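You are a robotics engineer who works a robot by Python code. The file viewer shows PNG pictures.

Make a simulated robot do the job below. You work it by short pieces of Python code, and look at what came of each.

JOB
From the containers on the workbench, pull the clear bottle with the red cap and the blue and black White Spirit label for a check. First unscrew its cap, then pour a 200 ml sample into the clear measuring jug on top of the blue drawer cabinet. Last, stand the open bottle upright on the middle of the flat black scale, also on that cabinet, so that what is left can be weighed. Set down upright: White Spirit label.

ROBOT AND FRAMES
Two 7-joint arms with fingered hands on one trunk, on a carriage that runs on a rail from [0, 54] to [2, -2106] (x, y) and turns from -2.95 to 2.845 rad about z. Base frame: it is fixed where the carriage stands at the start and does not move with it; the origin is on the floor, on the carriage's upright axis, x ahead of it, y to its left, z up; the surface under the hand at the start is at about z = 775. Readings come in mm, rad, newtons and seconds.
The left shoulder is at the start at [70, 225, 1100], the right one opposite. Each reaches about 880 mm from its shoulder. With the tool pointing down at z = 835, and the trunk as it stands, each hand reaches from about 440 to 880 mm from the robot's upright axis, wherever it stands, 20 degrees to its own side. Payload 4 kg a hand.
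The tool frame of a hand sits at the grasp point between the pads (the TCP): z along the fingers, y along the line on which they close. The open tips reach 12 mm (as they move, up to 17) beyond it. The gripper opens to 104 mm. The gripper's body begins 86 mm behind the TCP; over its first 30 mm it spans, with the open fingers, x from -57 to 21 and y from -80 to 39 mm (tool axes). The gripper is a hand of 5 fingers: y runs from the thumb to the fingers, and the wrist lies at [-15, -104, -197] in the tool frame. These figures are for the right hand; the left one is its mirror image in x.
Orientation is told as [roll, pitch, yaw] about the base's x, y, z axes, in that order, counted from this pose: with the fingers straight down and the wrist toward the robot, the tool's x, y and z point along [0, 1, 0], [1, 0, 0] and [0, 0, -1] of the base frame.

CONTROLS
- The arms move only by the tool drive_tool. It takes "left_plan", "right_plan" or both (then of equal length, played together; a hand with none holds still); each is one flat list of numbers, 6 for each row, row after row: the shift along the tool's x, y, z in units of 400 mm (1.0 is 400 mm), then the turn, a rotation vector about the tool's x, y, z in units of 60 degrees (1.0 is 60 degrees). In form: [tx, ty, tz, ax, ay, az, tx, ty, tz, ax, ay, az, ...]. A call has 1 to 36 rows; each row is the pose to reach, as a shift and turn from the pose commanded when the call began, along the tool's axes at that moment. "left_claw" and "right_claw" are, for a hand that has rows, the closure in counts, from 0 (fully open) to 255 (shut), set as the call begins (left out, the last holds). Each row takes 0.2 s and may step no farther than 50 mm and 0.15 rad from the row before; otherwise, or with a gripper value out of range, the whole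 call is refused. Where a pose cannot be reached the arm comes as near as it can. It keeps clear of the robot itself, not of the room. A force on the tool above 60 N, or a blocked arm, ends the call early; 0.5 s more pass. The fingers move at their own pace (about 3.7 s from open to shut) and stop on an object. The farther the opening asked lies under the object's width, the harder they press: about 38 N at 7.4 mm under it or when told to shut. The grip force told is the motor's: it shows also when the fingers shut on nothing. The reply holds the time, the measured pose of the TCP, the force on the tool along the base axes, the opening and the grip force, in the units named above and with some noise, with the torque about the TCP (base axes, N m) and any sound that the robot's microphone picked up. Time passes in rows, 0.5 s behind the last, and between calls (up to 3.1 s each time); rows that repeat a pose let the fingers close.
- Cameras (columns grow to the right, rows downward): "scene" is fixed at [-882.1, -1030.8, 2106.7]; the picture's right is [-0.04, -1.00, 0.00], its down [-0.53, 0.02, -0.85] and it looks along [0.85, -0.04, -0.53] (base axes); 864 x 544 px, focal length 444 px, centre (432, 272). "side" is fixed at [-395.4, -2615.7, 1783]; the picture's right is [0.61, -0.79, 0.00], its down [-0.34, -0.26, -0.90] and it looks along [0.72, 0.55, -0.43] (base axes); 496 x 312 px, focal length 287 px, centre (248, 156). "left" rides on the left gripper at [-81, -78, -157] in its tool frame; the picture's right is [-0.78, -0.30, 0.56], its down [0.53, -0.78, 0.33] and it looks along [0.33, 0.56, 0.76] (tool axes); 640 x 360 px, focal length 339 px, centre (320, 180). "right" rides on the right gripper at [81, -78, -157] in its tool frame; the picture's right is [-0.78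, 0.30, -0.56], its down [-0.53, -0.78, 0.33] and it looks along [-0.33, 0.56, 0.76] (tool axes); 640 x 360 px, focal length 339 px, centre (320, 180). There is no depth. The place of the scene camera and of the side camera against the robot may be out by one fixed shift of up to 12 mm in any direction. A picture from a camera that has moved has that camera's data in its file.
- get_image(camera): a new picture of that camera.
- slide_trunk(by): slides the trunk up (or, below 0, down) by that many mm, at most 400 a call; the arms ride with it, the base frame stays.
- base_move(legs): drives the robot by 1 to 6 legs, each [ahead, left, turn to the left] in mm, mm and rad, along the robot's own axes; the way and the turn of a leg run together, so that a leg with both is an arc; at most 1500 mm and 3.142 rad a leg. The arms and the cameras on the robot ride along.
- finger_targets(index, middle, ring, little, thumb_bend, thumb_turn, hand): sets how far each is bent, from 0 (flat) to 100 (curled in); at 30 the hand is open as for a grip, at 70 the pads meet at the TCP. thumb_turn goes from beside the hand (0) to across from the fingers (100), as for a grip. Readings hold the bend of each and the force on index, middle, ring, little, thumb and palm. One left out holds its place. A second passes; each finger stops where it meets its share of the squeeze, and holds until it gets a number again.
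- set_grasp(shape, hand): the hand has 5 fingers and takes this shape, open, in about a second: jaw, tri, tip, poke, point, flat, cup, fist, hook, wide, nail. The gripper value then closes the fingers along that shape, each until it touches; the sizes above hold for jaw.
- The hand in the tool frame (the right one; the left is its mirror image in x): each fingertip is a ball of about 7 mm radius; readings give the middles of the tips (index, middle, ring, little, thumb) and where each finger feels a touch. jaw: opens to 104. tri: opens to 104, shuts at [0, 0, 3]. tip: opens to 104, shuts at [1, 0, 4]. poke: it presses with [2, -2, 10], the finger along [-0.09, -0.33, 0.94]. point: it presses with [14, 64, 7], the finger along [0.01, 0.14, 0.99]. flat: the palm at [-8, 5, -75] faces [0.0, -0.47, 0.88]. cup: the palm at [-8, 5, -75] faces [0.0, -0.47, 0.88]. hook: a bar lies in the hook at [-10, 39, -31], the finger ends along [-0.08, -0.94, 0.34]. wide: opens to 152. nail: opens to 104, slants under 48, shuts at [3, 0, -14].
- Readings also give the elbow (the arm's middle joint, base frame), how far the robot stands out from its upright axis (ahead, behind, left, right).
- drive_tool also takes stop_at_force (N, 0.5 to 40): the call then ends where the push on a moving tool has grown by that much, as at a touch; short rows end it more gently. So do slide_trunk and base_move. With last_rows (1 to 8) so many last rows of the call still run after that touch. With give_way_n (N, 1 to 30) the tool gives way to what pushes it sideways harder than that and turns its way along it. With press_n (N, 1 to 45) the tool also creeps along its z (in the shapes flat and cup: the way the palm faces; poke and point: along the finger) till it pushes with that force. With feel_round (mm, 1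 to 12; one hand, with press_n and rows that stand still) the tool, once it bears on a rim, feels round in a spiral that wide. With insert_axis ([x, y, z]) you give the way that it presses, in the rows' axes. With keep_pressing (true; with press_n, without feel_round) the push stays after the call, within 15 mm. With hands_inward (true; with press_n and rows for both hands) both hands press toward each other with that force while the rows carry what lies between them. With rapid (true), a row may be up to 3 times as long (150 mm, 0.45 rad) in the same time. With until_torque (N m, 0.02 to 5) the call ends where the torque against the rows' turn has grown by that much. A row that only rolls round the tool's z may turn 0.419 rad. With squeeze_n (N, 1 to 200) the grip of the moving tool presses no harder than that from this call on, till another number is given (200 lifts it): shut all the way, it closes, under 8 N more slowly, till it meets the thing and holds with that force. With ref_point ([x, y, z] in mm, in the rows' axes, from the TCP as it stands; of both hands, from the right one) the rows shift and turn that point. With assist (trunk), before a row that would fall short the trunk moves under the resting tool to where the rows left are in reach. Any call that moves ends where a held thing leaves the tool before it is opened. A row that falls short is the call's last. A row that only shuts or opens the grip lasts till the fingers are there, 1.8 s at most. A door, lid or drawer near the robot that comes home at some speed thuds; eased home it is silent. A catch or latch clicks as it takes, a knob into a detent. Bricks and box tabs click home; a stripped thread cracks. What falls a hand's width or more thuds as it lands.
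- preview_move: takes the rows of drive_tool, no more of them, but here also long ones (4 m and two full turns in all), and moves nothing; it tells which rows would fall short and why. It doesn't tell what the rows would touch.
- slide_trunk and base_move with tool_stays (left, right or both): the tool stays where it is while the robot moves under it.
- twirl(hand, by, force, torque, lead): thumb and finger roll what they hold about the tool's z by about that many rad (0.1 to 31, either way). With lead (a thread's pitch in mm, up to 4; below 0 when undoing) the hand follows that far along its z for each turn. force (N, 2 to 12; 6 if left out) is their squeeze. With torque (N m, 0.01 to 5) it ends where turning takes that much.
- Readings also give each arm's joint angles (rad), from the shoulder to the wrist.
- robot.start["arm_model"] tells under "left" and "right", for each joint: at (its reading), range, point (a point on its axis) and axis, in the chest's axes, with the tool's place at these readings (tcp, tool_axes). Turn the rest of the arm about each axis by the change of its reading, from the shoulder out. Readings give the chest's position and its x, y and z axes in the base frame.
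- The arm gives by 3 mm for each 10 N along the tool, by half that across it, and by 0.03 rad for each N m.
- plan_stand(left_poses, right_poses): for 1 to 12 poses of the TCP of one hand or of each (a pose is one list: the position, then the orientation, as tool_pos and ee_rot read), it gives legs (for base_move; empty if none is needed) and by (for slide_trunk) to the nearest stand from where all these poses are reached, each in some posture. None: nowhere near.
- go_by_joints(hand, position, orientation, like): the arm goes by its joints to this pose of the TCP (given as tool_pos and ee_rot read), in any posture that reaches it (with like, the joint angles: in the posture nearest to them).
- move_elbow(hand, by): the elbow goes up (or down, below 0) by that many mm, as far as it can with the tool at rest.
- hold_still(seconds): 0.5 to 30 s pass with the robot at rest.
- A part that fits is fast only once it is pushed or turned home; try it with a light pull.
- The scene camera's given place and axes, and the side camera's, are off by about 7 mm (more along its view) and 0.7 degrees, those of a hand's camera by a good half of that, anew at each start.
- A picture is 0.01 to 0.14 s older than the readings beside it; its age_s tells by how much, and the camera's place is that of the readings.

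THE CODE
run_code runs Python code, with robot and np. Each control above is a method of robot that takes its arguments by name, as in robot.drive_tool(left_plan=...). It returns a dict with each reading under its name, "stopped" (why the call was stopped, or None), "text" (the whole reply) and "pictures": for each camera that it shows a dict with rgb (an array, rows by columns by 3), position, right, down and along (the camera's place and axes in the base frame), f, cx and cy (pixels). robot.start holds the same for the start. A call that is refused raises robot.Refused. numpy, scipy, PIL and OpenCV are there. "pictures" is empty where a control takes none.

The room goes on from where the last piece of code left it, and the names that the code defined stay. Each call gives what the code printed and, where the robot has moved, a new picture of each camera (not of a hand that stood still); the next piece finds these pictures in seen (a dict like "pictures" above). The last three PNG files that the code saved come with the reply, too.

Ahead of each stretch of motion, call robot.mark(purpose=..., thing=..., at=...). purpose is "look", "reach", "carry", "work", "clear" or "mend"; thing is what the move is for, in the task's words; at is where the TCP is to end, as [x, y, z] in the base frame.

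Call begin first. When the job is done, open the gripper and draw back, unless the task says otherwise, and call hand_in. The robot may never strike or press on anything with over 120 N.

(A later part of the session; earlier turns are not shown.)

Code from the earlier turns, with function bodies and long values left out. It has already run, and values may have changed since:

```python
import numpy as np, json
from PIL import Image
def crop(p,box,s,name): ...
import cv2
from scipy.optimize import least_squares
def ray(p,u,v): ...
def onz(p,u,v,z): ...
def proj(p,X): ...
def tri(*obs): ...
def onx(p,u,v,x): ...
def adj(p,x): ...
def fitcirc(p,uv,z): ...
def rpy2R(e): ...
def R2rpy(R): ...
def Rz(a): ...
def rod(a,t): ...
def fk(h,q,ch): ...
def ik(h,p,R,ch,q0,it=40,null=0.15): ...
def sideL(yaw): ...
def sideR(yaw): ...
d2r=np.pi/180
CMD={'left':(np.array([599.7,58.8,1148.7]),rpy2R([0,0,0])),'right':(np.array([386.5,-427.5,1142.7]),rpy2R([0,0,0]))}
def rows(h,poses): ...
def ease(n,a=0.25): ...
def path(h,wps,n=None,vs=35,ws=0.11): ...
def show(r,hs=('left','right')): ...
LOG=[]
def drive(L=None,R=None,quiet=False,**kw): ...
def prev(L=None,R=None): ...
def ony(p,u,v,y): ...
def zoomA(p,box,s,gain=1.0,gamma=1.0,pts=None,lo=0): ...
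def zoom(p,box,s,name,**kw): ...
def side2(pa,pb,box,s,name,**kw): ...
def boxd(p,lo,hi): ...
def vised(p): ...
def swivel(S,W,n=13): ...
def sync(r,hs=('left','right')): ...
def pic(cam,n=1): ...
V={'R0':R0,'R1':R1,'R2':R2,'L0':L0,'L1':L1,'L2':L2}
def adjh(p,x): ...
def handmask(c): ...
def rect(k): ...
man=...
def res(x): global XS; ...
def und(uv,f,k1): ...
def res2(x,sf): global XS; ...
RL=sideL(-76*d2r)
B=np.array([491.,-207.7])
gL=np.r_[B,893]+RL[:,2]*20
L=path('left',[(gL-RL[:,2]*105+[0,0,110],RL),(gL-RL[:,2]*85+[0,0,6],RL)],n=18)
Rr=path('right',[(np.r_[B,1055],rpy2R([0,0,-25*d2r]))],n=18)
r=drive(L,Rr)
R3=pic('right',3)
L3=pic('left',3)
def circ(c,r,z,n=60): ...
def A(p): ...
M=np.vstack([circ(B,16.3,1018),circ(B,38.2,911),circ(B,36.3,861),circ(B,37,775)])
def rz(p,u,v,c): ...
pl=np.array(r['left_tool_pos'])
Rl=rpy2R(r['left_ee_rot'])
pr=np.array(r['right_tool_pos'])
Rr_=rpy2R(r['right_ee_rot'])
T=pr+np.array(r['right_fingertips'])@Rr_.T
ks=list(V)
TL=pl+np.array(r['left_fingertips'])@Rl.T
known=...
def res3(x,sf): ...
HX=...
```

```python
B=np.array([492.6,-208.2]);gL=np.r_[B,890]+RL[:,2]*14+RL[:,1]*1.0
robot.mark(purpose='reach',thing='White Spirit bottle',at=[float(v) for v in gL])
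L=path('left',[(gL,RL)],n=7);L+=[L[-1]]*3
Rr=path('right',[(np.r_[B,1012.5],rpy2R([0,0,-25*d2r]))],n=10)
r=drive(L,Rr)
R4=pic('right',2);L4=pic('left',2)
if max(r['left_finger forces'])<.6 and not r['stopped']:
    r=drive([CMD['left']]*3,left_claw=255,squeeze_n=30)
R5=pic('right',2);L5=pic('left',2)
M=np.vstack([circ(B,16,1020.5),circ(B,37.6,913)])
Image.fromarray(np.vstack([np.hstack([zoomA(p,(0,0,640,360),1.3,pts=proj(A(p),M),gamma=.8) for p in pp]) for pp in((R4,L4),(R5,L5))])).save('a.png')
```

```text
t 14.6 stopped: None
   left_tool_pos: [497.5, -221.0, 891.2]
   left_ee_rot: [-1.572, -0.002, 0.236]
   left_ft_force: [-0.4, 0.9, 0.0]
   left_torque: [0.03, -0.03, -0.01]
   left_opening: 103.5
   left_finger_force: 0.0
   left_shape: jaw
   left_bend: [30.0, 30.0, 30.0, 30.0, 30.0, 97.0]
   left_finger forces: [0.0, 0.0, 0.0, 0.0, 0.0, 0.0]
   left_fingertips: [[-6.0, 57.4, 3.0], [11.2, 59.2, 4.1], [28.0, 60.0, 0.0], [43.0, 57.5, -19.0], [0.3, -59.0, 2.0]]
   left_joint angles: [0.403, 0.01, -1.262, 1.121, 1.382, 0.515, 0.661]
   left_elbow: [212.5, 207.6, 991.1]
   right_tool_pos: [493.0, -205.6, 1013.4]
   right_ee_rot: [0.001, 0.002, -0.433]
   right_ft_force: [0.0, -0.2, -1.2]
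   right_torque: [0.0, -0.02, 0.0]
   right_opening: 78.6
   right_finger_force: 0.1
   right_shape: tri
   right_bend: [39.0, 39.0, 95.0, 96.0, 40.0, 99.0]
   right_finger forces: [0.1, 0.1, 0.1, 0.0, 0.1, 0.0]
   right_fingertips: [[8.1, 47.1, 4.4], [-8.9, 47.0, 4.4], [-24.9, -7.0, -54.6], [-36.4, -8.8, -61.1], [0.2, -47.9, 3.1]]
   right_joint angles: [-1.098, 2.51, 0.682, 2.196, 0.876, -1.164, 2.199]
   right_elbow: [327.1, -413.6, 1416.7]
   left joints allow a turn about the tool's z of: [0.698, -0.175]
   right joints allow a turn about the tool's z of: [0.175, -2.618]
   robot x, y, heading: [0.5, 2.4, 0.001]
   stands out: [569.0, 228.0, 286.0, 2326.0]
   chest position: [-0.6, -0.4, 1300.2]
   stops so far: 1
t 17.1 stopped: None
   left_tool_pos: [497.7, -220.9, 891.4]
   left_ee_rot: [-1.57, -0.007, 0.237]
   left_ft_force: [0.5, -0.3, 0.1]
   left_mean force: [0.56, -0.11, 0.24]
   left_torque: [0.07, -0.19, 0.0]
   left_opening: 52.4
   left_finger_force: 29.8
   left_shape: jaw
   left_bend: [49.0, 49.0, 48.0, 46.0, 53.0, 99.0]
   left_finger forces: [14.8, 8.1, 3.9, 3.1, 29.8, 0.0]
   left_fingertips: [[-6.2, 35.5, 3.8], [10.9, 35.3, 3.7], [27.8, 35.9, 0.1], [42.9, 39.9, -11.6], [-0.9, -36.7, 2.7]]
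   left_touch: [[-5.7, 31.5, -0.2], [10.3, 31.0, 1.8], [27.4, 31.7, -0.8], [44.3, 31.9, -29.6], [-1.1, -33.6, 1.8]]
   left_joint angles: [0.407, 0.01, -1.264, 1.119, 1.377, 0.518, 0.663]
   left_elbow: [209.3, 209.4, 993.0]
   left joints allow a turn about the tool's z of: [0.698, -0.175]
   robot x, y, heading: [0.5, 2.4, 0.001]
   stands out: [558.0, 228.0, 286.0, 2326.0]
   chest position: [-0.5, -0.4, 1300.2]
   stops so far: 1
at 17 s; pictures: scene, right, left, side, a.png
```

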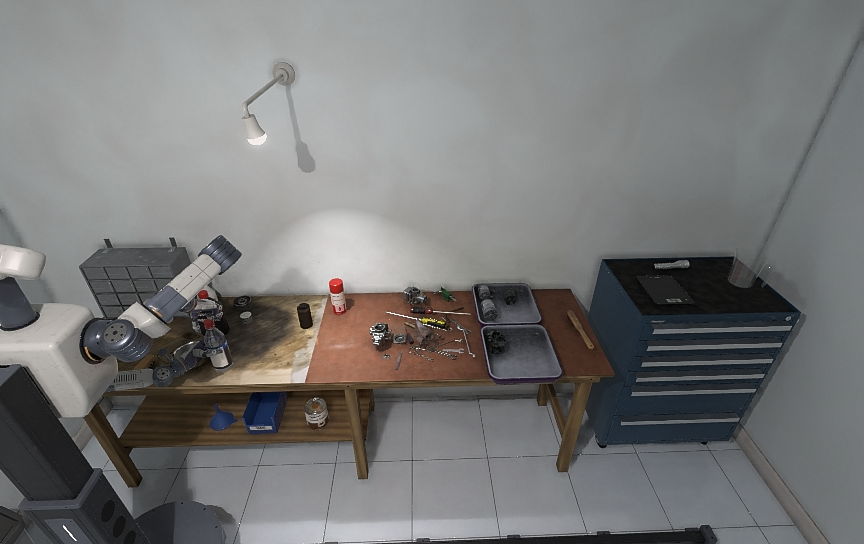

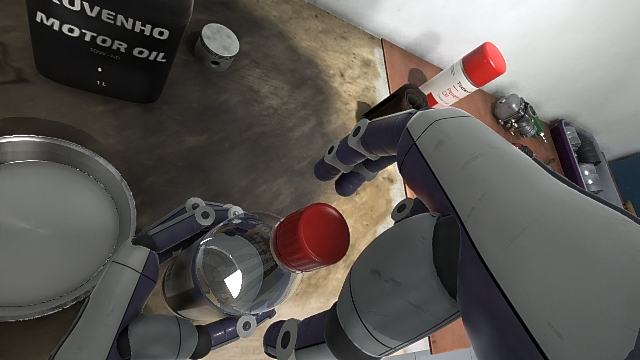

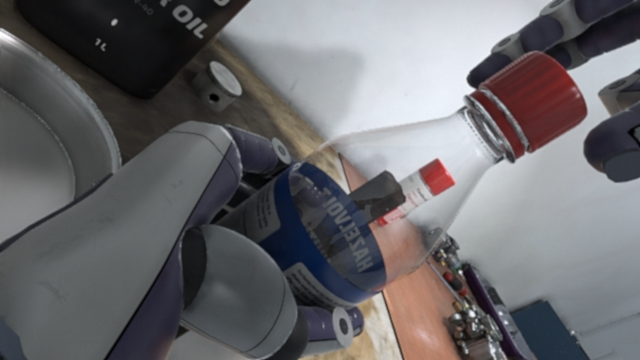

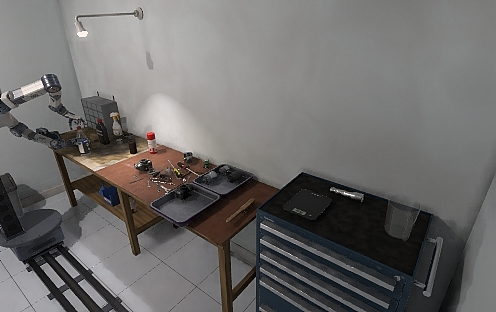

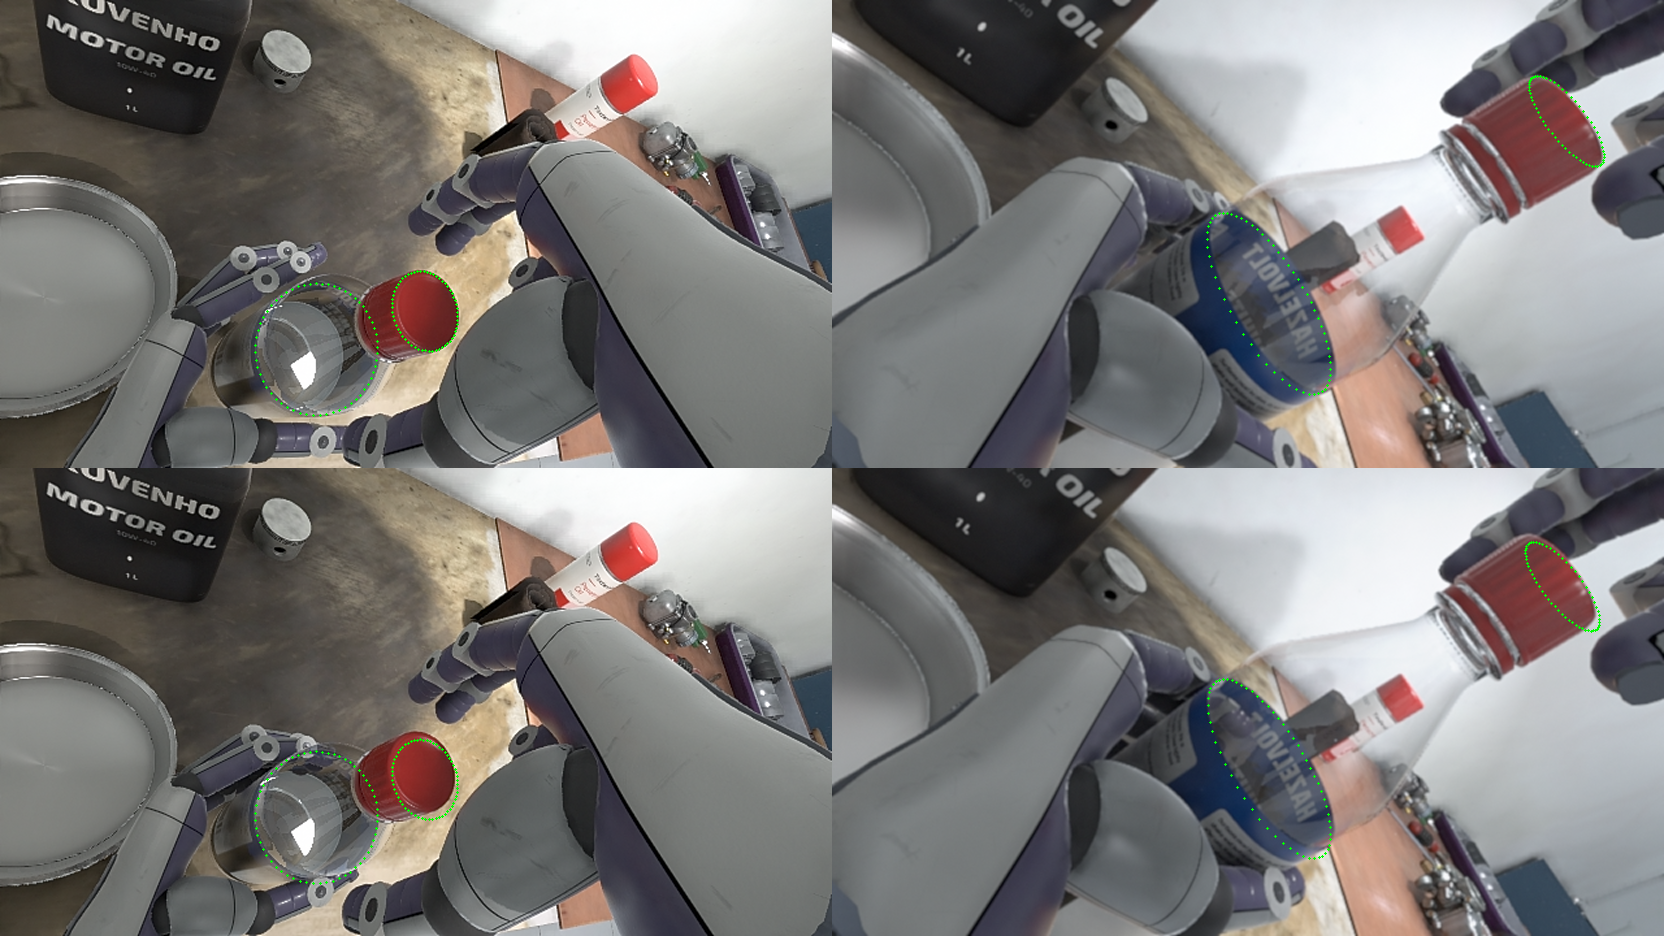

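```python
def redc(p,near):
    a=p['f32'];m=((a[...,0]>1.7*a[...,1])&(a[...,0]>1.7*a[...,2])&(a[...,0]>40)).astype(np.uint8)
    m=cv2.morphologyEx(m,cv2.MORPH_CLOSE,np.ones((9,9),np.uint8));n,l,s_,c=cv2.connectedComponentsWithStats(m)
    i=min([i for i in range(1,n) if s_[i,4]>300],key=lambda i:np.linalg.norm(c[i]-near))
    h=cv2.convexHull(np.argwhere(l==i)[:,::-1].astype(np.float32));mm=cv2.moments(h);return np.array([mm['m10'],mm['m01']])/mm['m00']+.5
def capc(pr_,pl_): return tri((A(pr_),*redc(pr_,(310,240))),(A(pl_),*redc(pl_,(530,100))))
c4=capc(R4,L4);c5=capc(R5,L5);print(c4,c5,c5[0]-c4[0])
CMD['right']=(CMD['right'][0]+[0.2,2.3,1.1],rpy2R([.001,.002,-.433]))
CMD['left']=(CMD['left'][0]+[.7,.6,1.2],rpy2R([-1.572,-.002,.236]))
print(CMD,LOG[-1]['right_tool_pos'])
zoom(L5,(420,0,640,220),5,'a.png',pts=proj(A(L5),np.vstack([circ(c5[0][:2],16,z) for z in(1000,1020.5)])),gamma=.8)
```

```text
(array([ 491.955, -207.323, 1009.58 ]), [0.8, 0.8]) (array([ 494.155, -205.882, 1010.101]), [1.1, 1.1]) [2.2   1.441 0.521]
{'left': (array([ 497.657, -220.942,  891.2  ]), array([[ 0.002,  0.972,  0.234],
       [-0.001,  0.234, -0.972],
       [-1.   ,  0.002,  0.001]])), 'right': (array([ 492.8, -205.9, 1013.6]), array([[ 0.42 ,  0.908, -0.001],
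       [ 0.908, -0.42 ,  0.002],
       [ 0.001, -0.002, -1.   ]]))} [493.0, -205.6, 1013.5]
at 17 s; pictures: a.png
```

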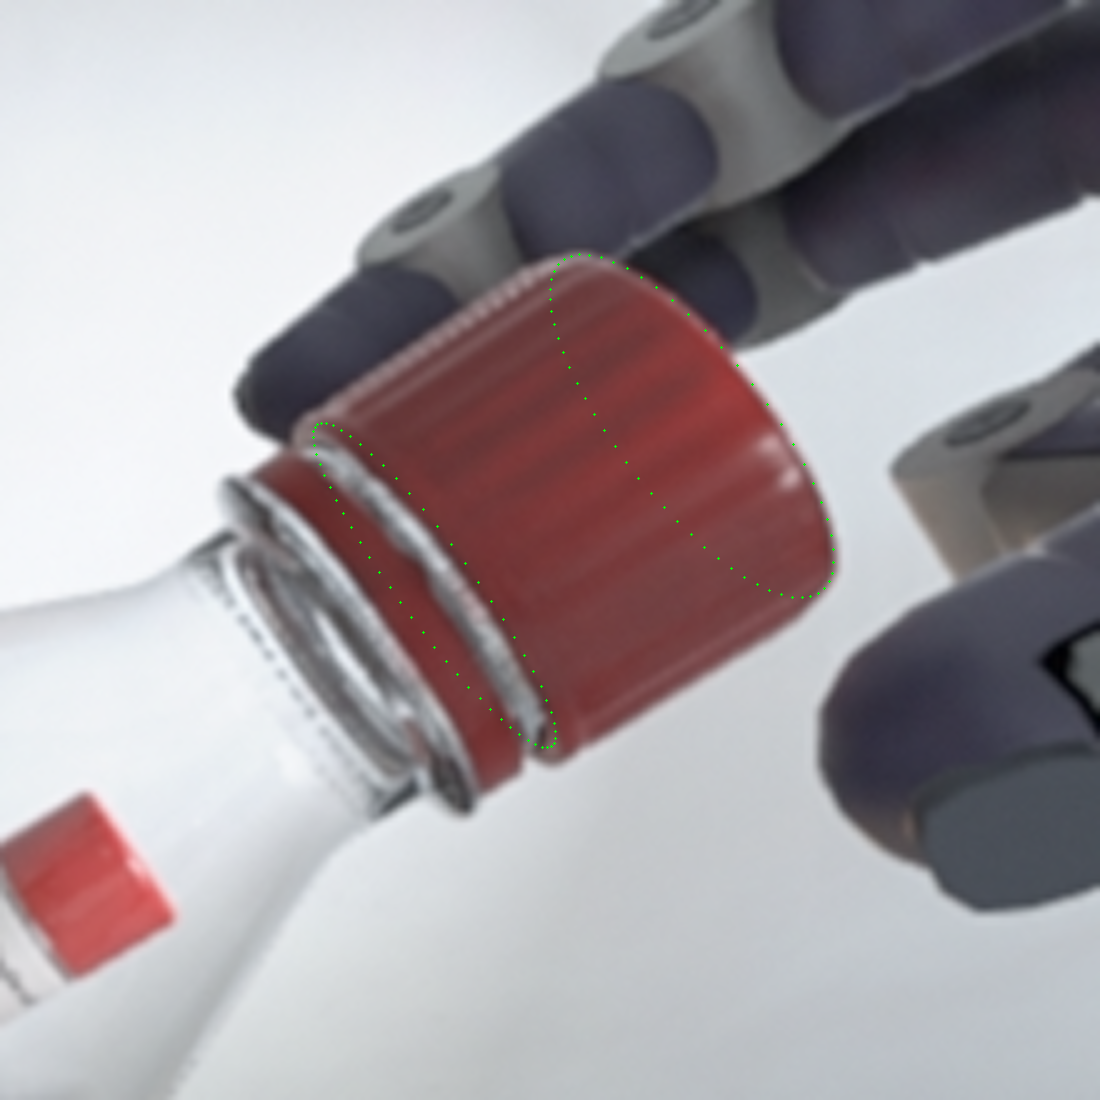

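```python
C=np.array([494.4,-206.1])
robot.mark(purpose='work',thing='red cap: unscrew',at=[494.4,-206.1,1015.])
P=(np.r_[C,1013.8],rpy2R([0,0,-25*d2r]))
r=drive(R=[P]*2,right_claw=255,squeeze_n=32);show(r,('left',))
```

```text
t 18.0 stopped: None
   right_tool_pos: [494.2, -206.3, 1014.0]
   right_ee_rot: [0.001, 0.002, -0.433]
   right_ft_force: [0.2, -0.2, 0.0]
   right_torque: [0.04, 0.0, -0.01]
   right_opening: 57.3
   right_finger_force: 0.3
   right_shape: tri
   right_bend: [50.0, 48.0, 95.0, 96.0, 47.0, 99.0]
   right_finger forces: [0.0, 0.0, 0.0, 0.1, 0.1, 0.0]
   right_fingertips: [[8.0, 33.4, 4.3], [-9.4, 36.0, 4.2], [-24.9, -7.0, -54.6], [-36.4, -8.8, -61.1], [0.6, -36.5, 2.7]]
   right_joint angles: [-1.094, 2.51, 0.682, 2.19, 0.883, -1.161, 2.192]
   right_elbow: [327.1, -413.6, 1416.7]
   right joints allow a turn about the tool's z of: [0.175, -2.618]
   robot x, y, heading: [0.5, 2.4, 0.001]
   stands out: [556.0, 228.0, 285.0, 2326.0]
   chest position: [-0.6, -0.6, 1300.1]
   stops so far: 1
t 18.0 stopped: None
   left_tool_pos: [497.3, -221.2, 891.2]
   left_ee_rot: [-1.57, -0.006, 0.237]
   left_ft_force: [0.1, -0.2, 0.2]
   left_torque: [-0.01, -0.12, 0.0]
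   left_opening: 51.6
   left_finger_force: 30.0
   left_shape: jaw
   left_bend: [49.0, 49.0, 48.0, 47.0, 55.0, 99.0]
   left_finger forces: [15.0, 8.2, 4.7, 1.5, 29.6, 0.0]
   left_fingertips: [[-6.5, 33.1, 4.0], [10.9, 35.3, 3.7], [27.5, 36.1, 0.3], [42.3, 40.5, -12.1], [-0.9, -36.7, 2.7]]
   left_touch: [[-6.8, 32.5, -0.6], [11.5, 30.7, 1.9], [27.1, 32.1, -1.7], [43.7, 31.7, -28.5], [-1.0, -33.8, 1.5]]
   left_joint angles: [0.405, 0.01, -1.264, 1.119, 1.377, 0.517, 0.665]
   left_elbow: [210.5, 212.2, 990.9]
   right joints allow a turn about the tool's z of: [0.175, -2.618]
   robot x, y, heading: [0.5, 2.4, 0.001]
   stands out: [556.0, 228.0, 285.0, 2326.0]
   chest position: [-0.6, -0.6, 1300.1]
   stops so far: 1
at 18 s; pictures: scene, right, side
```

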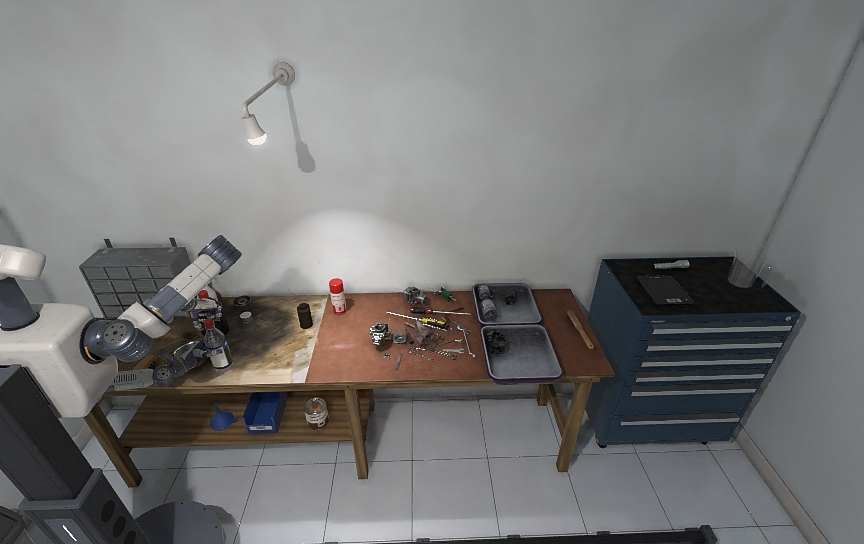

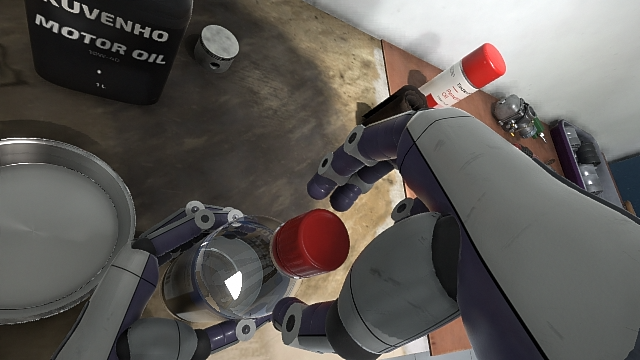

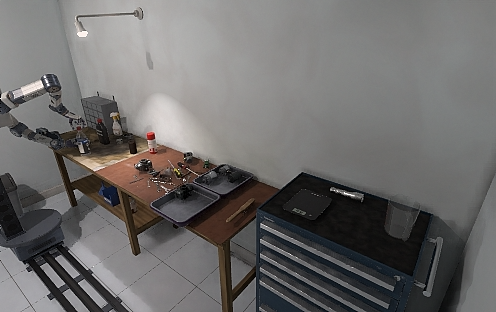

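```python
def brief(r):
    print('t',r['time'],'stop',r['stopped'])
    for h in('left','right'):print(' ',h,r[h+'_tool_pos'],r[h+'_ee_rot'],'F',r.get(h+'_mean force',r[h+'_ft_force']),'T',r[h+'_torque'],'op',r[h+'_opening'],r[h+'_finger forces'],r.get(h+'_touch'))
    for l in r['text'].split('\n'):
        if not l.startswith(('left','right','time','robot x','stands','chest','trunk','stops')):print('  !',l)
r=drive(R=[CMD['right']],right_claw=255,squeeze_n=32,quiet=True);brief(r)
if r['right_finger_force']>25:
    u=ease(13);Q=[(np.r_[C,1013.8+1.3*k],rpy2R([0,0,(-25+145*k)*d2r])) for k in u]
    print(prev(R=Q))
    r=drive(R=Q,quiet=True);brief(r)
L6=pic('left',2);zoom(L6,(400,0,640,240),4,'a.png',pts=proj(A(L6),np.vstack([circ(C,16.8,z) for z in(1000.5,1021)])),gamma=.8)
```

```text
t 19.8 stop None
  left [497.3, -221.2, 891.3] [-1.572, -0.004, 0.237] F [-0.93, -0.36, 0.54] T [-0.03, -0.05, 0.04] op 51.6 [15.2, 8.1, 4.7, 1.9, 31.0, 0.1] [[-5.7, 30.9, 0.3], [10.7, 29.5, 1.7], [26.3, 32.2, -1.5], [43.2, 32.1, -27.7], [0.3, -32.7, -0.3]]
  right [494.2, -206.4, 1013.6] [0.003, 0.002, -0.433] F [0.78, -0.11, 0.29] T [-0.01, -0.05, -0.02] op 25.0 [14.9, 15.0, 0.0, 0.0, 29.3, 0.0] [[7.5, 16.2, 4.0], [-7.6, 17.2, 4.3], None, None, [-0.8, -14.7, 2.5]]
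every row is in reach
right fingertips at the last pose, as now bent (base frame): [[476.0, -194.0, 1011.0], [491.0, -184.0, 1013.0], [519.0, -200.0, 1075.0], [529.0, -195.0, 1082.0], [503.0, -224.0, 1013.0]]
t 23.0 stop None
  left [498.3, -225.3, 891.2] [-1.564, -0.002, 0.236] F [3.8, -7.2, 0.5] T [0.28, 0.13, -0.1] op 46.2 [20.5, 1.8, 1.5, 12.7, 32.7, 0.1] [[-8.5, 33.5, -20.2], [10.0, 24.7, -2.5], [27.1, 25.8, -4.9], [46.7, 32.1, -41.3], [-0.7, -33.2, -23.1]]
  right [490.8, -207.6, 1015.2] [0.006, -0.016, 2.108] F [-3.5, 5.2, -0.2] T [0.18, 0.14, 0.09] op 21.9 [14.0, 20.4, 0.0, 0.1, 26.6, 0.1] [[7.2, 12.0, 2.6], [-7.0, 19.7, 4.2], None, None, [-14.4, -11.8, -1.3]]
at 23 s; pictures: scene, right, left, side, a.png
```

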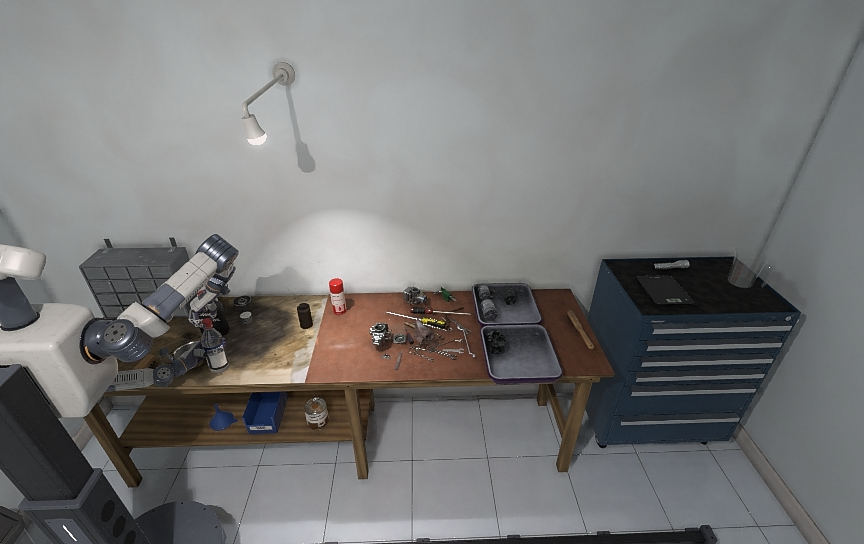

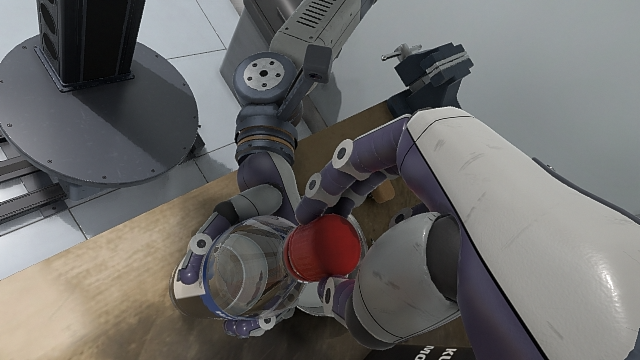

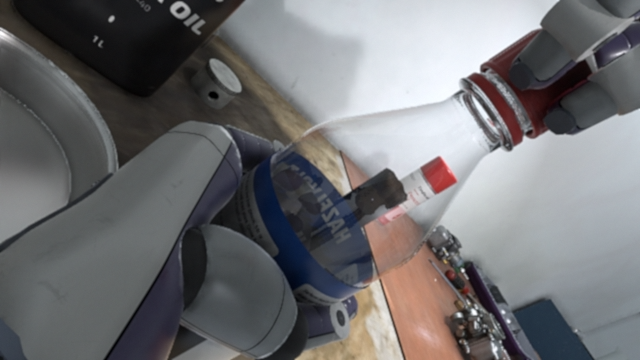

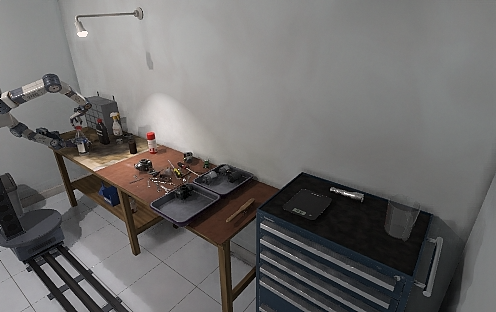

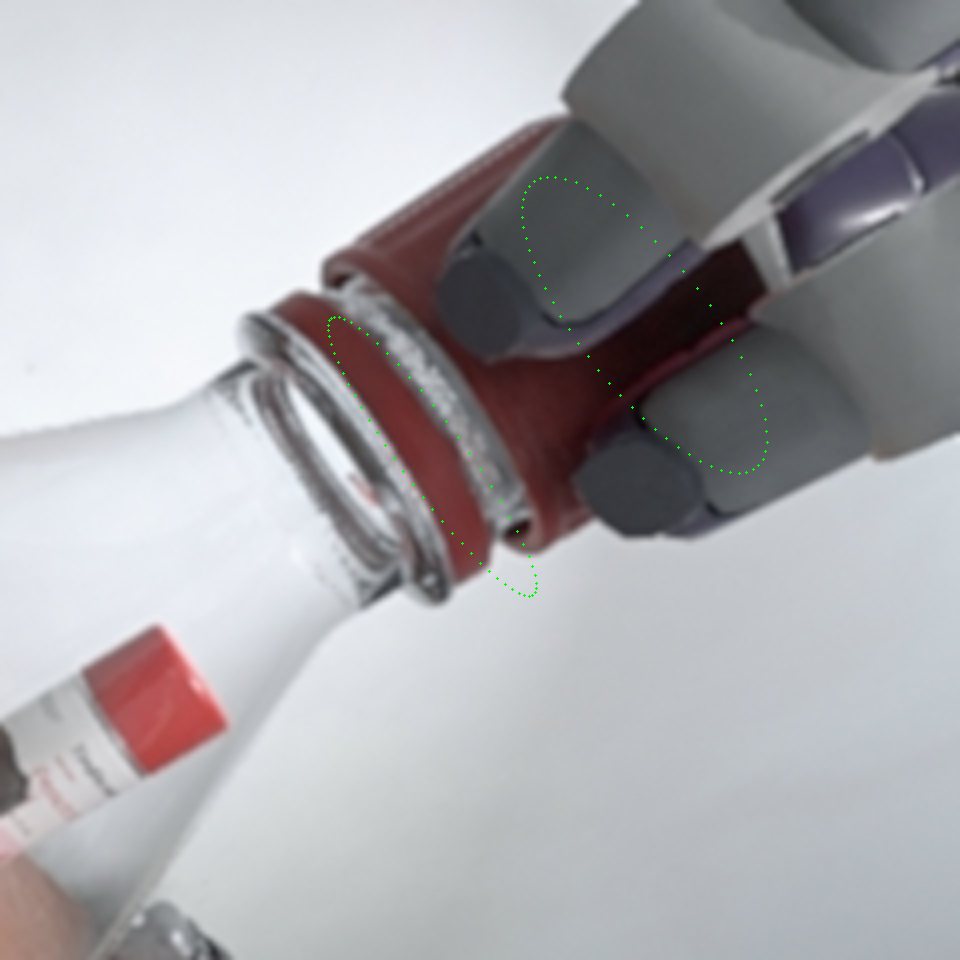

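```python
R6=pic('right',2)
print(onz(A(R6),336,243,1022.3),r['right_fingertips'],r['left_fingertips'])
zoom(R6,(150,170,400,360),5,'a.png',pts=proj(A(R6),np.vstack([circ(C,16,1022),circ(B,37.6,913),circ(B,37,777)])),gamma=.7)
zoom(L6,(200,20,600,360),3,'b.png',pts=proj(A(L6),np.vstack([circ(C,16,1022),circ(B,37.6,913)])),gamma=.7)
```

```text
[ 492.389 -202.26  1022.3  ] [[11.0, 15.3, 2.6], [-8.1, 24.0, 3.5], [-24.0, -4.0, -67.1], [-37.2, -4.0, -69.8], [-17.5, -17.9, 0.1]] [[-5.9, 28.2, 2.5], [10.2, 26.3, 2.8], [27.4, 27.8, -0.4], [42.1, 38.5, -13.4], [-1.3, -30.3, 2.9]]
at 23 s; pictures: a.png, b.png
```

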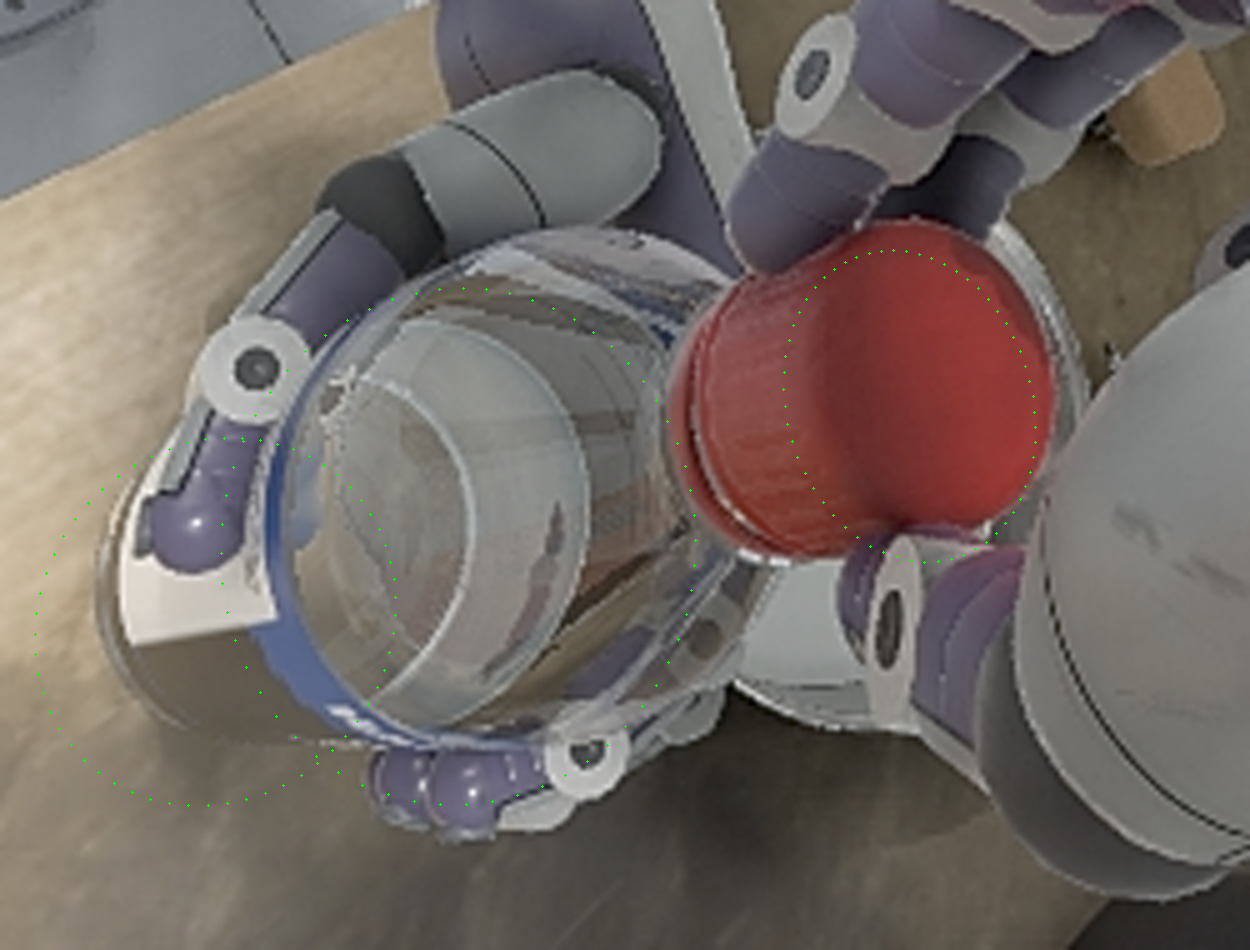

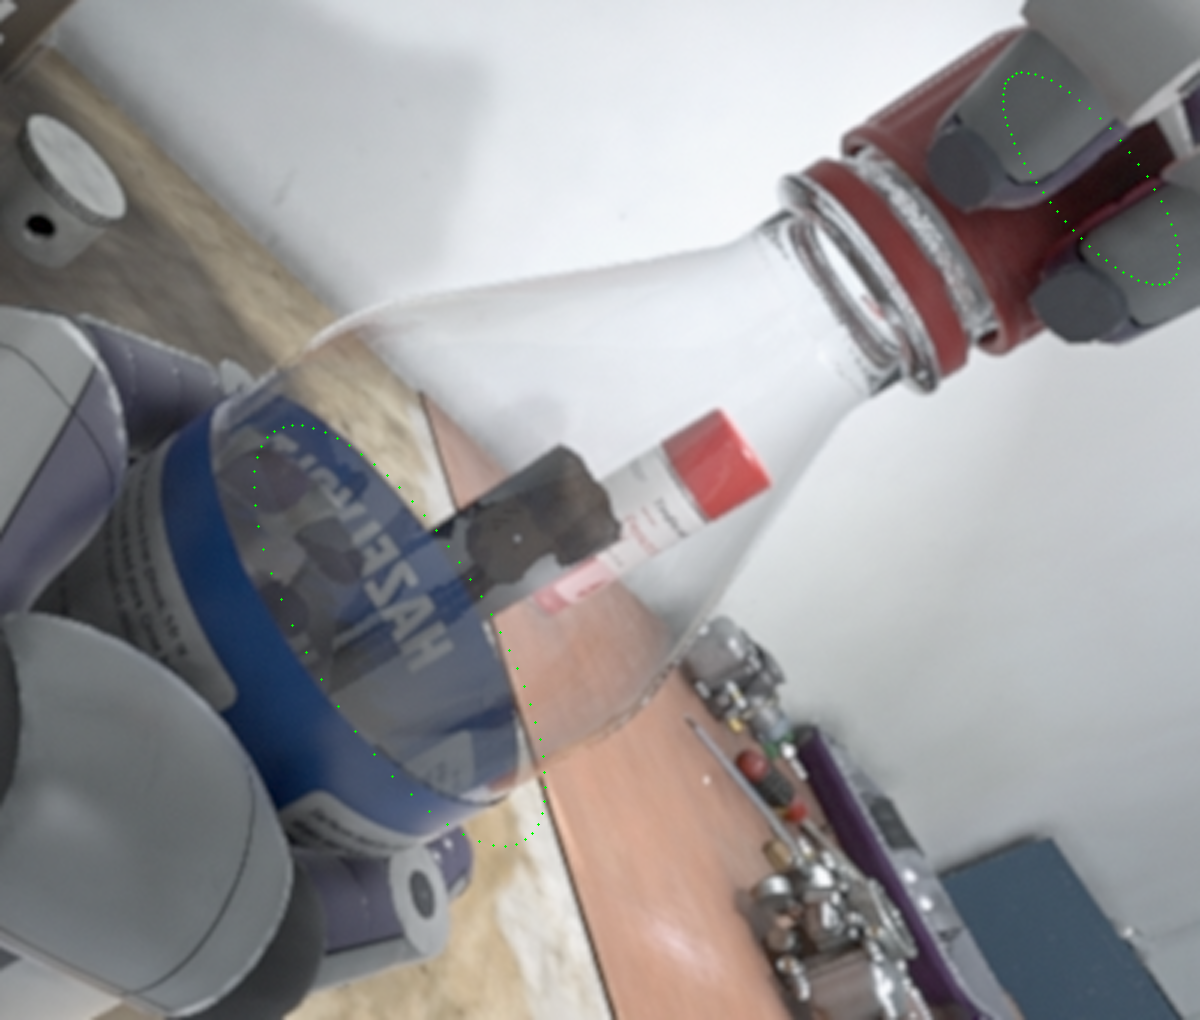

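```python
ZT=776.5
def axis_of(x):
    a=np.array([x[3],x[4],1.]);return a/np.linalg.norm(a)
def circres(p,uv,c,a,rad):
    o=[]
    for u,v in uv:
        oo,d=ray(p,u,v);e1=np.cross(a,[1,.1,0]);e1/=np.linalg.norm(e1);e2=np.cross(a,e1)
        t=np.linspace(0,2*np.pi,361);Q=proj(p,c+rad*(np.outer(np.cos(t),e1)+np.outer(np.sin(t),e2)))
        i=np.argmin(np.linalg.norm((Q[:-1]+Q[1:])/2-[u,v],axis=1));e=Q[i+1]-Q[i];w=np.array([u,v])-Q[i]
        o.append((e[0]*w[1]-e[1]*w[0])/np.linalg.norm(e))
    return o
def fitbottle(ob,x0):
    def f(x):
        a=axis_of(x);o=[]
        for p,uv,h,rad in ob:o+=circres(p,uv,x[:3]+a*h,a,rad)
        return np.array(o)
    s=least_squares(f,x0,x_scale=[1,1,1,.01,.01],diff_step=None);return s.x,np.std(s.fun)
Z=lambda l,s,o:np.array(l,float)/s+o
ob=[(A(R6),Z([(280,540),(300,430),(350,345),(420,290),(300,625),(345,695),(420,735),(500,738)],5,(150,170)),136.5,37.6),
(A(R6),Z([(96,590),(110,510),(112,660),(160,715)],5,(150,170)),1.5,36.5),
(A(R6),Z([(910,218),(985,250),(1040,330),(1056,400),(1040,480),(1000,522)],5,(150,170)),244.5,16.3),
(A(L6),Z([(212,440),(220,520),(260,620),(330,715),(410,780),(480,802),(520,740),(500,650),(440,540),(380,465),(300,402),(250,393)],3,(200,20)),136.5,37.6)]
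xb,e=fitbottle(ob,[490,-200,777,0,0]);print(xb,e,xb[:3]+axis_of(xb)*235,xb[:3]+axis_of(xb)*114)
pl=np.array(r['left_tool_pos']);Rl=rpy2R(r['left_ee_rot']);print(Rl.T@(xb[:3]+axis_of(xb)*114-pl),Rl.T@axis_of(xb))
```

```text
[ 492.641 -195.774  777.265    0.006   -0.02 ] 2.032821303060638 [ 494.048 -200.392 1012.215] [ 493.323 -198.014  891.241]
[  0.15    1.541 -27.693] [-1.     0.003  0.014]
at 23 s; pictures: none, as the robot has not moved
```

```python
C2=np.array([493.0,-198.5])
u=ease(10);Q=[CMD['right']]+[(np.r_[C+(C2-C)*min(1,k*3),1015.1],rpy2R([0,0,(120-148*k)*d2r])) for k in u]
r=drive(R=Q,right_claw=120,quiet=True);brief(r);print(r['right_fingertips'],r['right_joint angles'])
R7=pic('right',2);L7=pic('left',2);c7=capc(R7,L7);print(c7)
Image.fromarray(np.hstack([zoomA(p,b,4,pts=proj(A(p),np.vstack([circ(c7[0][:2],16.8,z) for z in(1001.5,1022)])),gamma=.8) for p,b in((R7,(220,140,420,360)),(L7,(430,0,640,220)))])).save('a.png')
```

```text
Traceback (most recent call last):
  File "code24", line 3, in <module>
    r=drive(R=Q,right_claw=120,quiet=True);brief(r);print(r['right_fingertips'],r['right_joint angles'])
  File "code7", line 33, in drive
    r=robot.drive_tool(**kw);LOG.append(r)
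Refused: row 4 steps farther than a row can; nothing moved
at 23 s; pictures: scene, side
```

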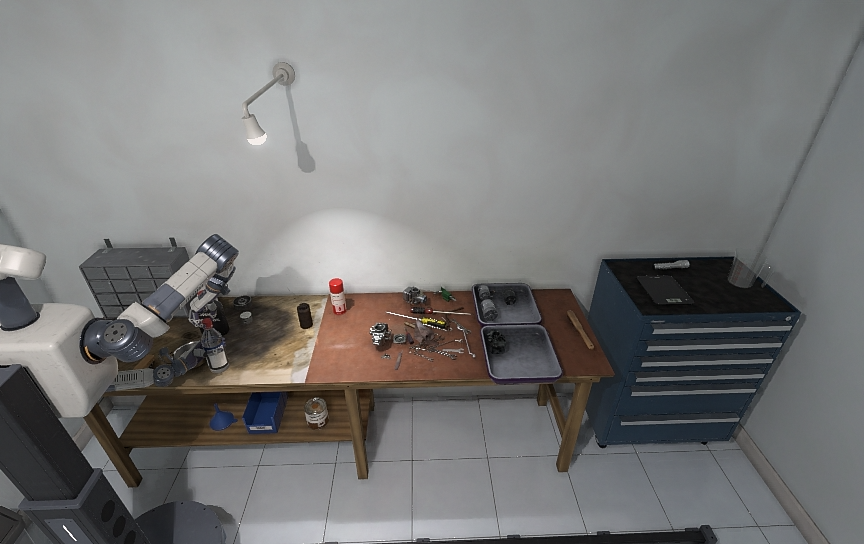

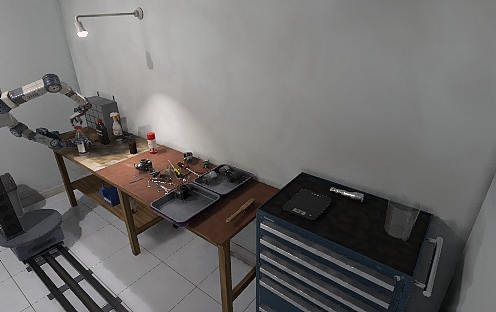

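```python
ang=[117,109,94,74,52,30,8,-10,-22,-28]
Q=[CMD['right']]+[(np.r_[C+(C2-C)*min(1,(i+1)/2),1015.1],rpy2R([0,0,a*d2r])) for i,a in enumerate(ang)]
r=drive(R=Q,right_claw=120,quiet=True);brief(r);print(r['right_fingertips'],r['right_joint angles'])
R7=pic('right',2);L7=pic('left',2);c7=capc(R7,L7);print(c7)
Image.fromarray(np.hstack([zoomA(p,b,4,pts=proj(A(p),np.vstack([circ(c7[0][:2],16.8,z) for z in(1001.5,1022)])),gamma=.8) for p,b in((R7,(220,140,420,360)),(L7,(430,0,640,220)))])).save('a.png')
```

```text
t 26.9 stop None
  left [498.1, -222.0, 891.4] [-1.576, -0.002, 0.24] F [-1.3, -0.5, 0.1] T [-0.13, 0.04, -0.01] op 45.4 [19.0, 0.8, 3.0, 11.2, 34.3, 0.0] [[-7.7, 34.4, -22.5], [10.8, 24.4, -4.0], [26.4, 25.7, -4.9], [46.0, 31.2, -41.4], [-1.0, -34.2, -22.9]]
  right [492.1, -200.4, 1013.8] [0.002, 0.0, -0.487] F [-0.5, 0.1, 0.0] T [-0.04, 0.0, 0.02] op 55.5 [0.1, 0.1, 0.1, 0.1, 0.0, 0.0] None
[[9.6, 34.9, 5.0], [-8.7, 35.1, 3.7], [-25.8, -7.5, -55.1], [-37.9, -8.0, -62.1], [0.0, -36.1, 2.3]] [-1.091, 2.566, 0.684, 2.183, 0.927, -1.187, 2.265]
(array([ 490.638, -192.134, 1010.631]), [0.4, 0.4])
at 27 s; pictures: scene, right, left, side, a.png
```

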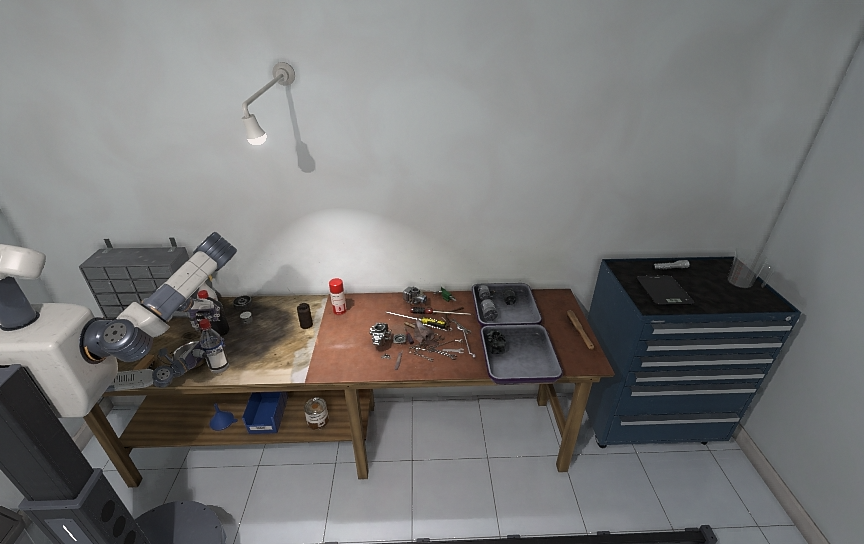

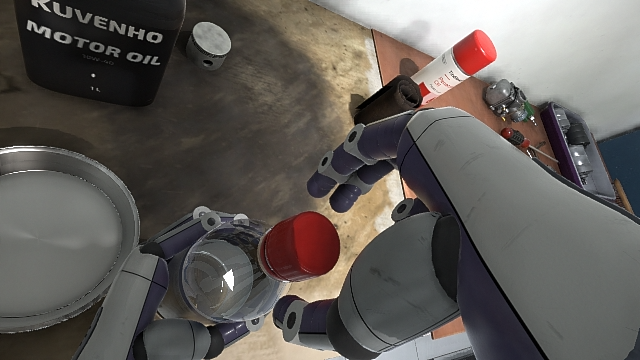

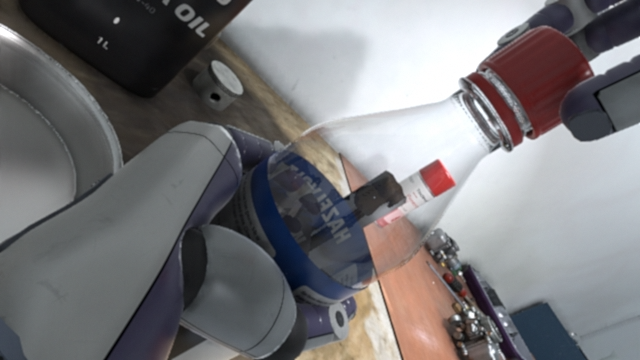

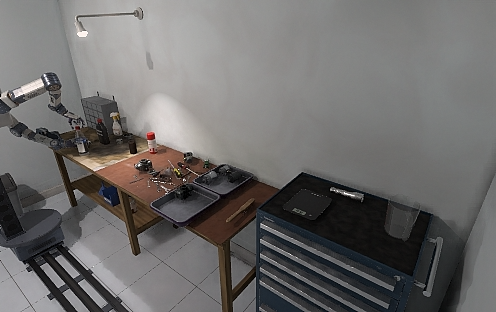

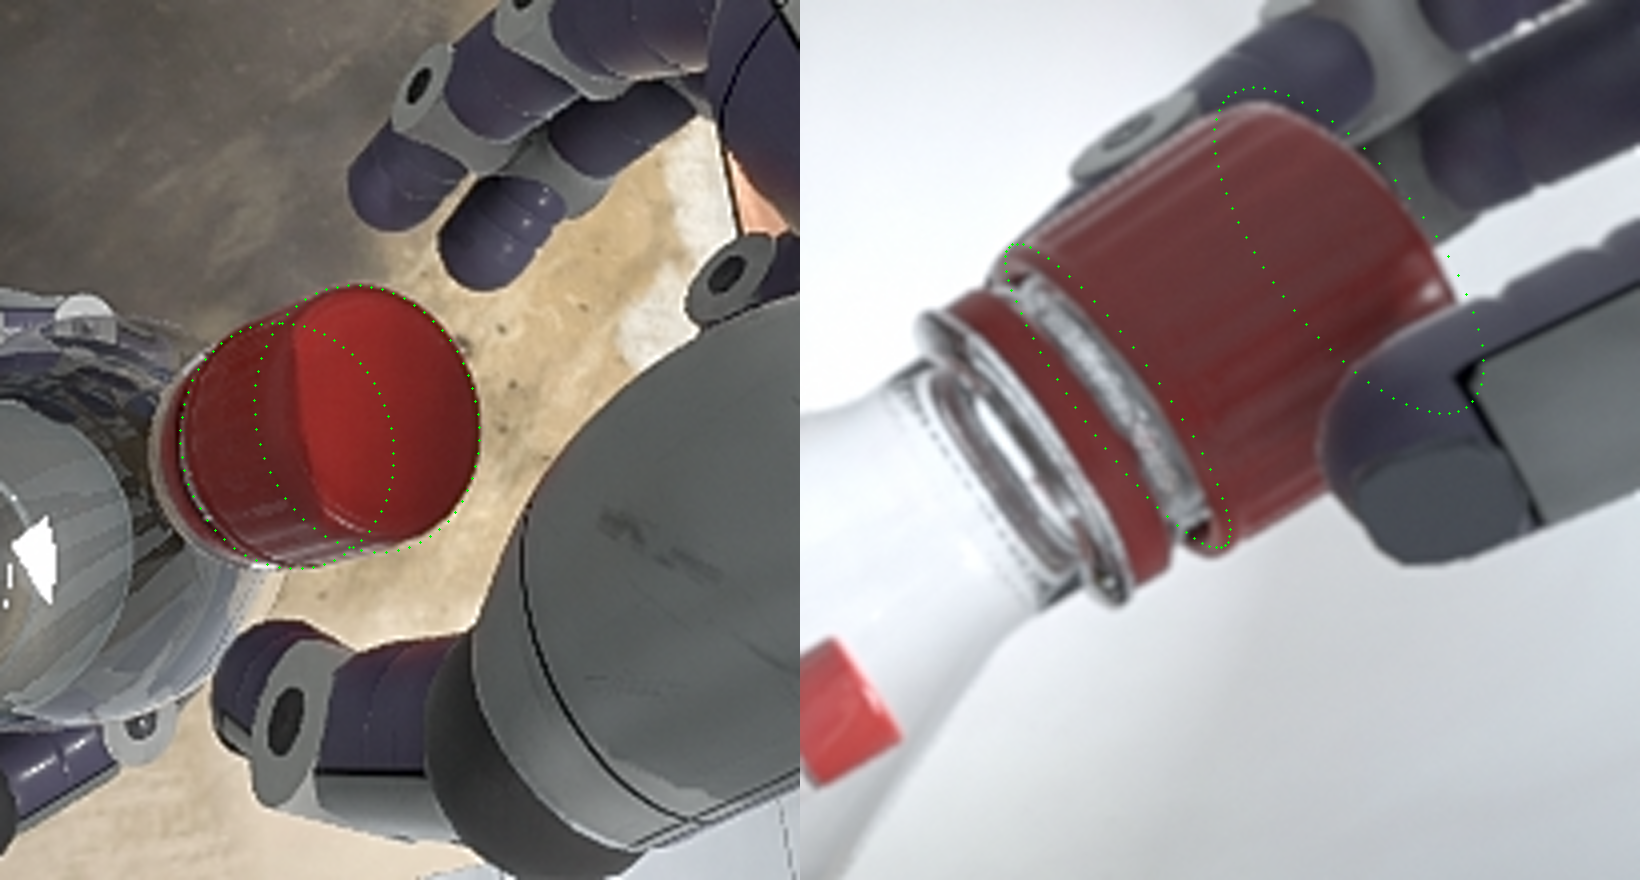

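```python
C=np.array([491.5,-192.5])
Q0=[(np.r_[C,1015.2],rpy2R([0,0,-22*d2r]))]
u=ease(11);Q=[(np.r_[C,1015.2+1.5*k],rpy2R([0,0,(-22+140*k)*d2r])) for k in u]
t=prev(R=Q0+Q);print(t)
if t.startswith('every'):
    r=drive(R=Q0,right_claw=150,squeeze_n=14,quiet=True)
    r=drive(R=Q0,right_claw=255,squeeze_n=14,quiet=True);brief(r)
    if r['right_finger_force']>10:
        r=drive(R=Q,quiet=True);brief(r);print(r['right_joint angles'])
L8=pic('left',2);side2(L7,L8,(430,0,640,220),4,'a.png',gamma=.8)
```

```text
every row is in reach
right fingertips at the last pose, as now bent (base frame): [[466.0, -166.0, 1013.0], [482.0, -158.0, 1013.0], [516.0, -187.0, 1072.0], [527.0, -182.0, 1079.0], [508.0, -225.0, 1014.0]]
t 29.2 stop None
  left [497.9, -221.9, 891.5] [-1.577, -0.002, 0.24] F [-0.77, -0.17, -0.08] T [-0.12, -0.04, 0.04] op 45.4 [18.1, 0.9, 3.5, 11.8, 34.2, 0.0] [[-8.1, 33.9, -21.4], [10.3, 23.9, -3.7], [27.3, 26.4, -4.7], [46.0, 32.0, -40.5], [-0.7, -33.9, -23.3]]
  right [490.4, -193.5, 1015.4] [0.0, -0.002, -0.378] F [0.17, -0.04, -0.05] T [0.05, 0.02, -0.04] op 28.7 [5.2, 4.6, 0.0, 0.0, 9.4, 0.0] [[6.5, 15.9, 4.1], [-6.8, 16.0, 4.1], None, None, [-0.2, -16.8, 3.1]]
t 31.9 stop None
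  left [497.8, -221.7, 891.6] [-1.577, -0.005, 0.243] F [0.1, -0.2, -0.4] T [-0.1, -0.07, 0.08] op 45.3 [18.5, 0.6, 3.5, 11.5, 34.5, 0.0] [[-7.9, 33.8, -21.9], [10.6, 23.8, -4.2], [27.1, 26.9, -5.6], [47.0, 32.6, -40.5], [0.3, -34.4, -22.8]]
  right [490.2, -193.4, 1017.3] [-0.002, 0.002, 2.063] F [-0.1, -0.3, -0.1] T [0.08, -0.01, -0.02] op 28.1 [6.1, 6.8, 0.1, 0.0, 12.6, 0.0] [[7.8, 16.1, 3.6], [-7.7, 16.4, 3.4], None, None, [1.0, -16.4, 3.0]]
[-1.105, 2.564, 0.522, 1.578, -0.243, 0.965, 1.154]
at 32 s; pictures: scene, right, side, a.png
```

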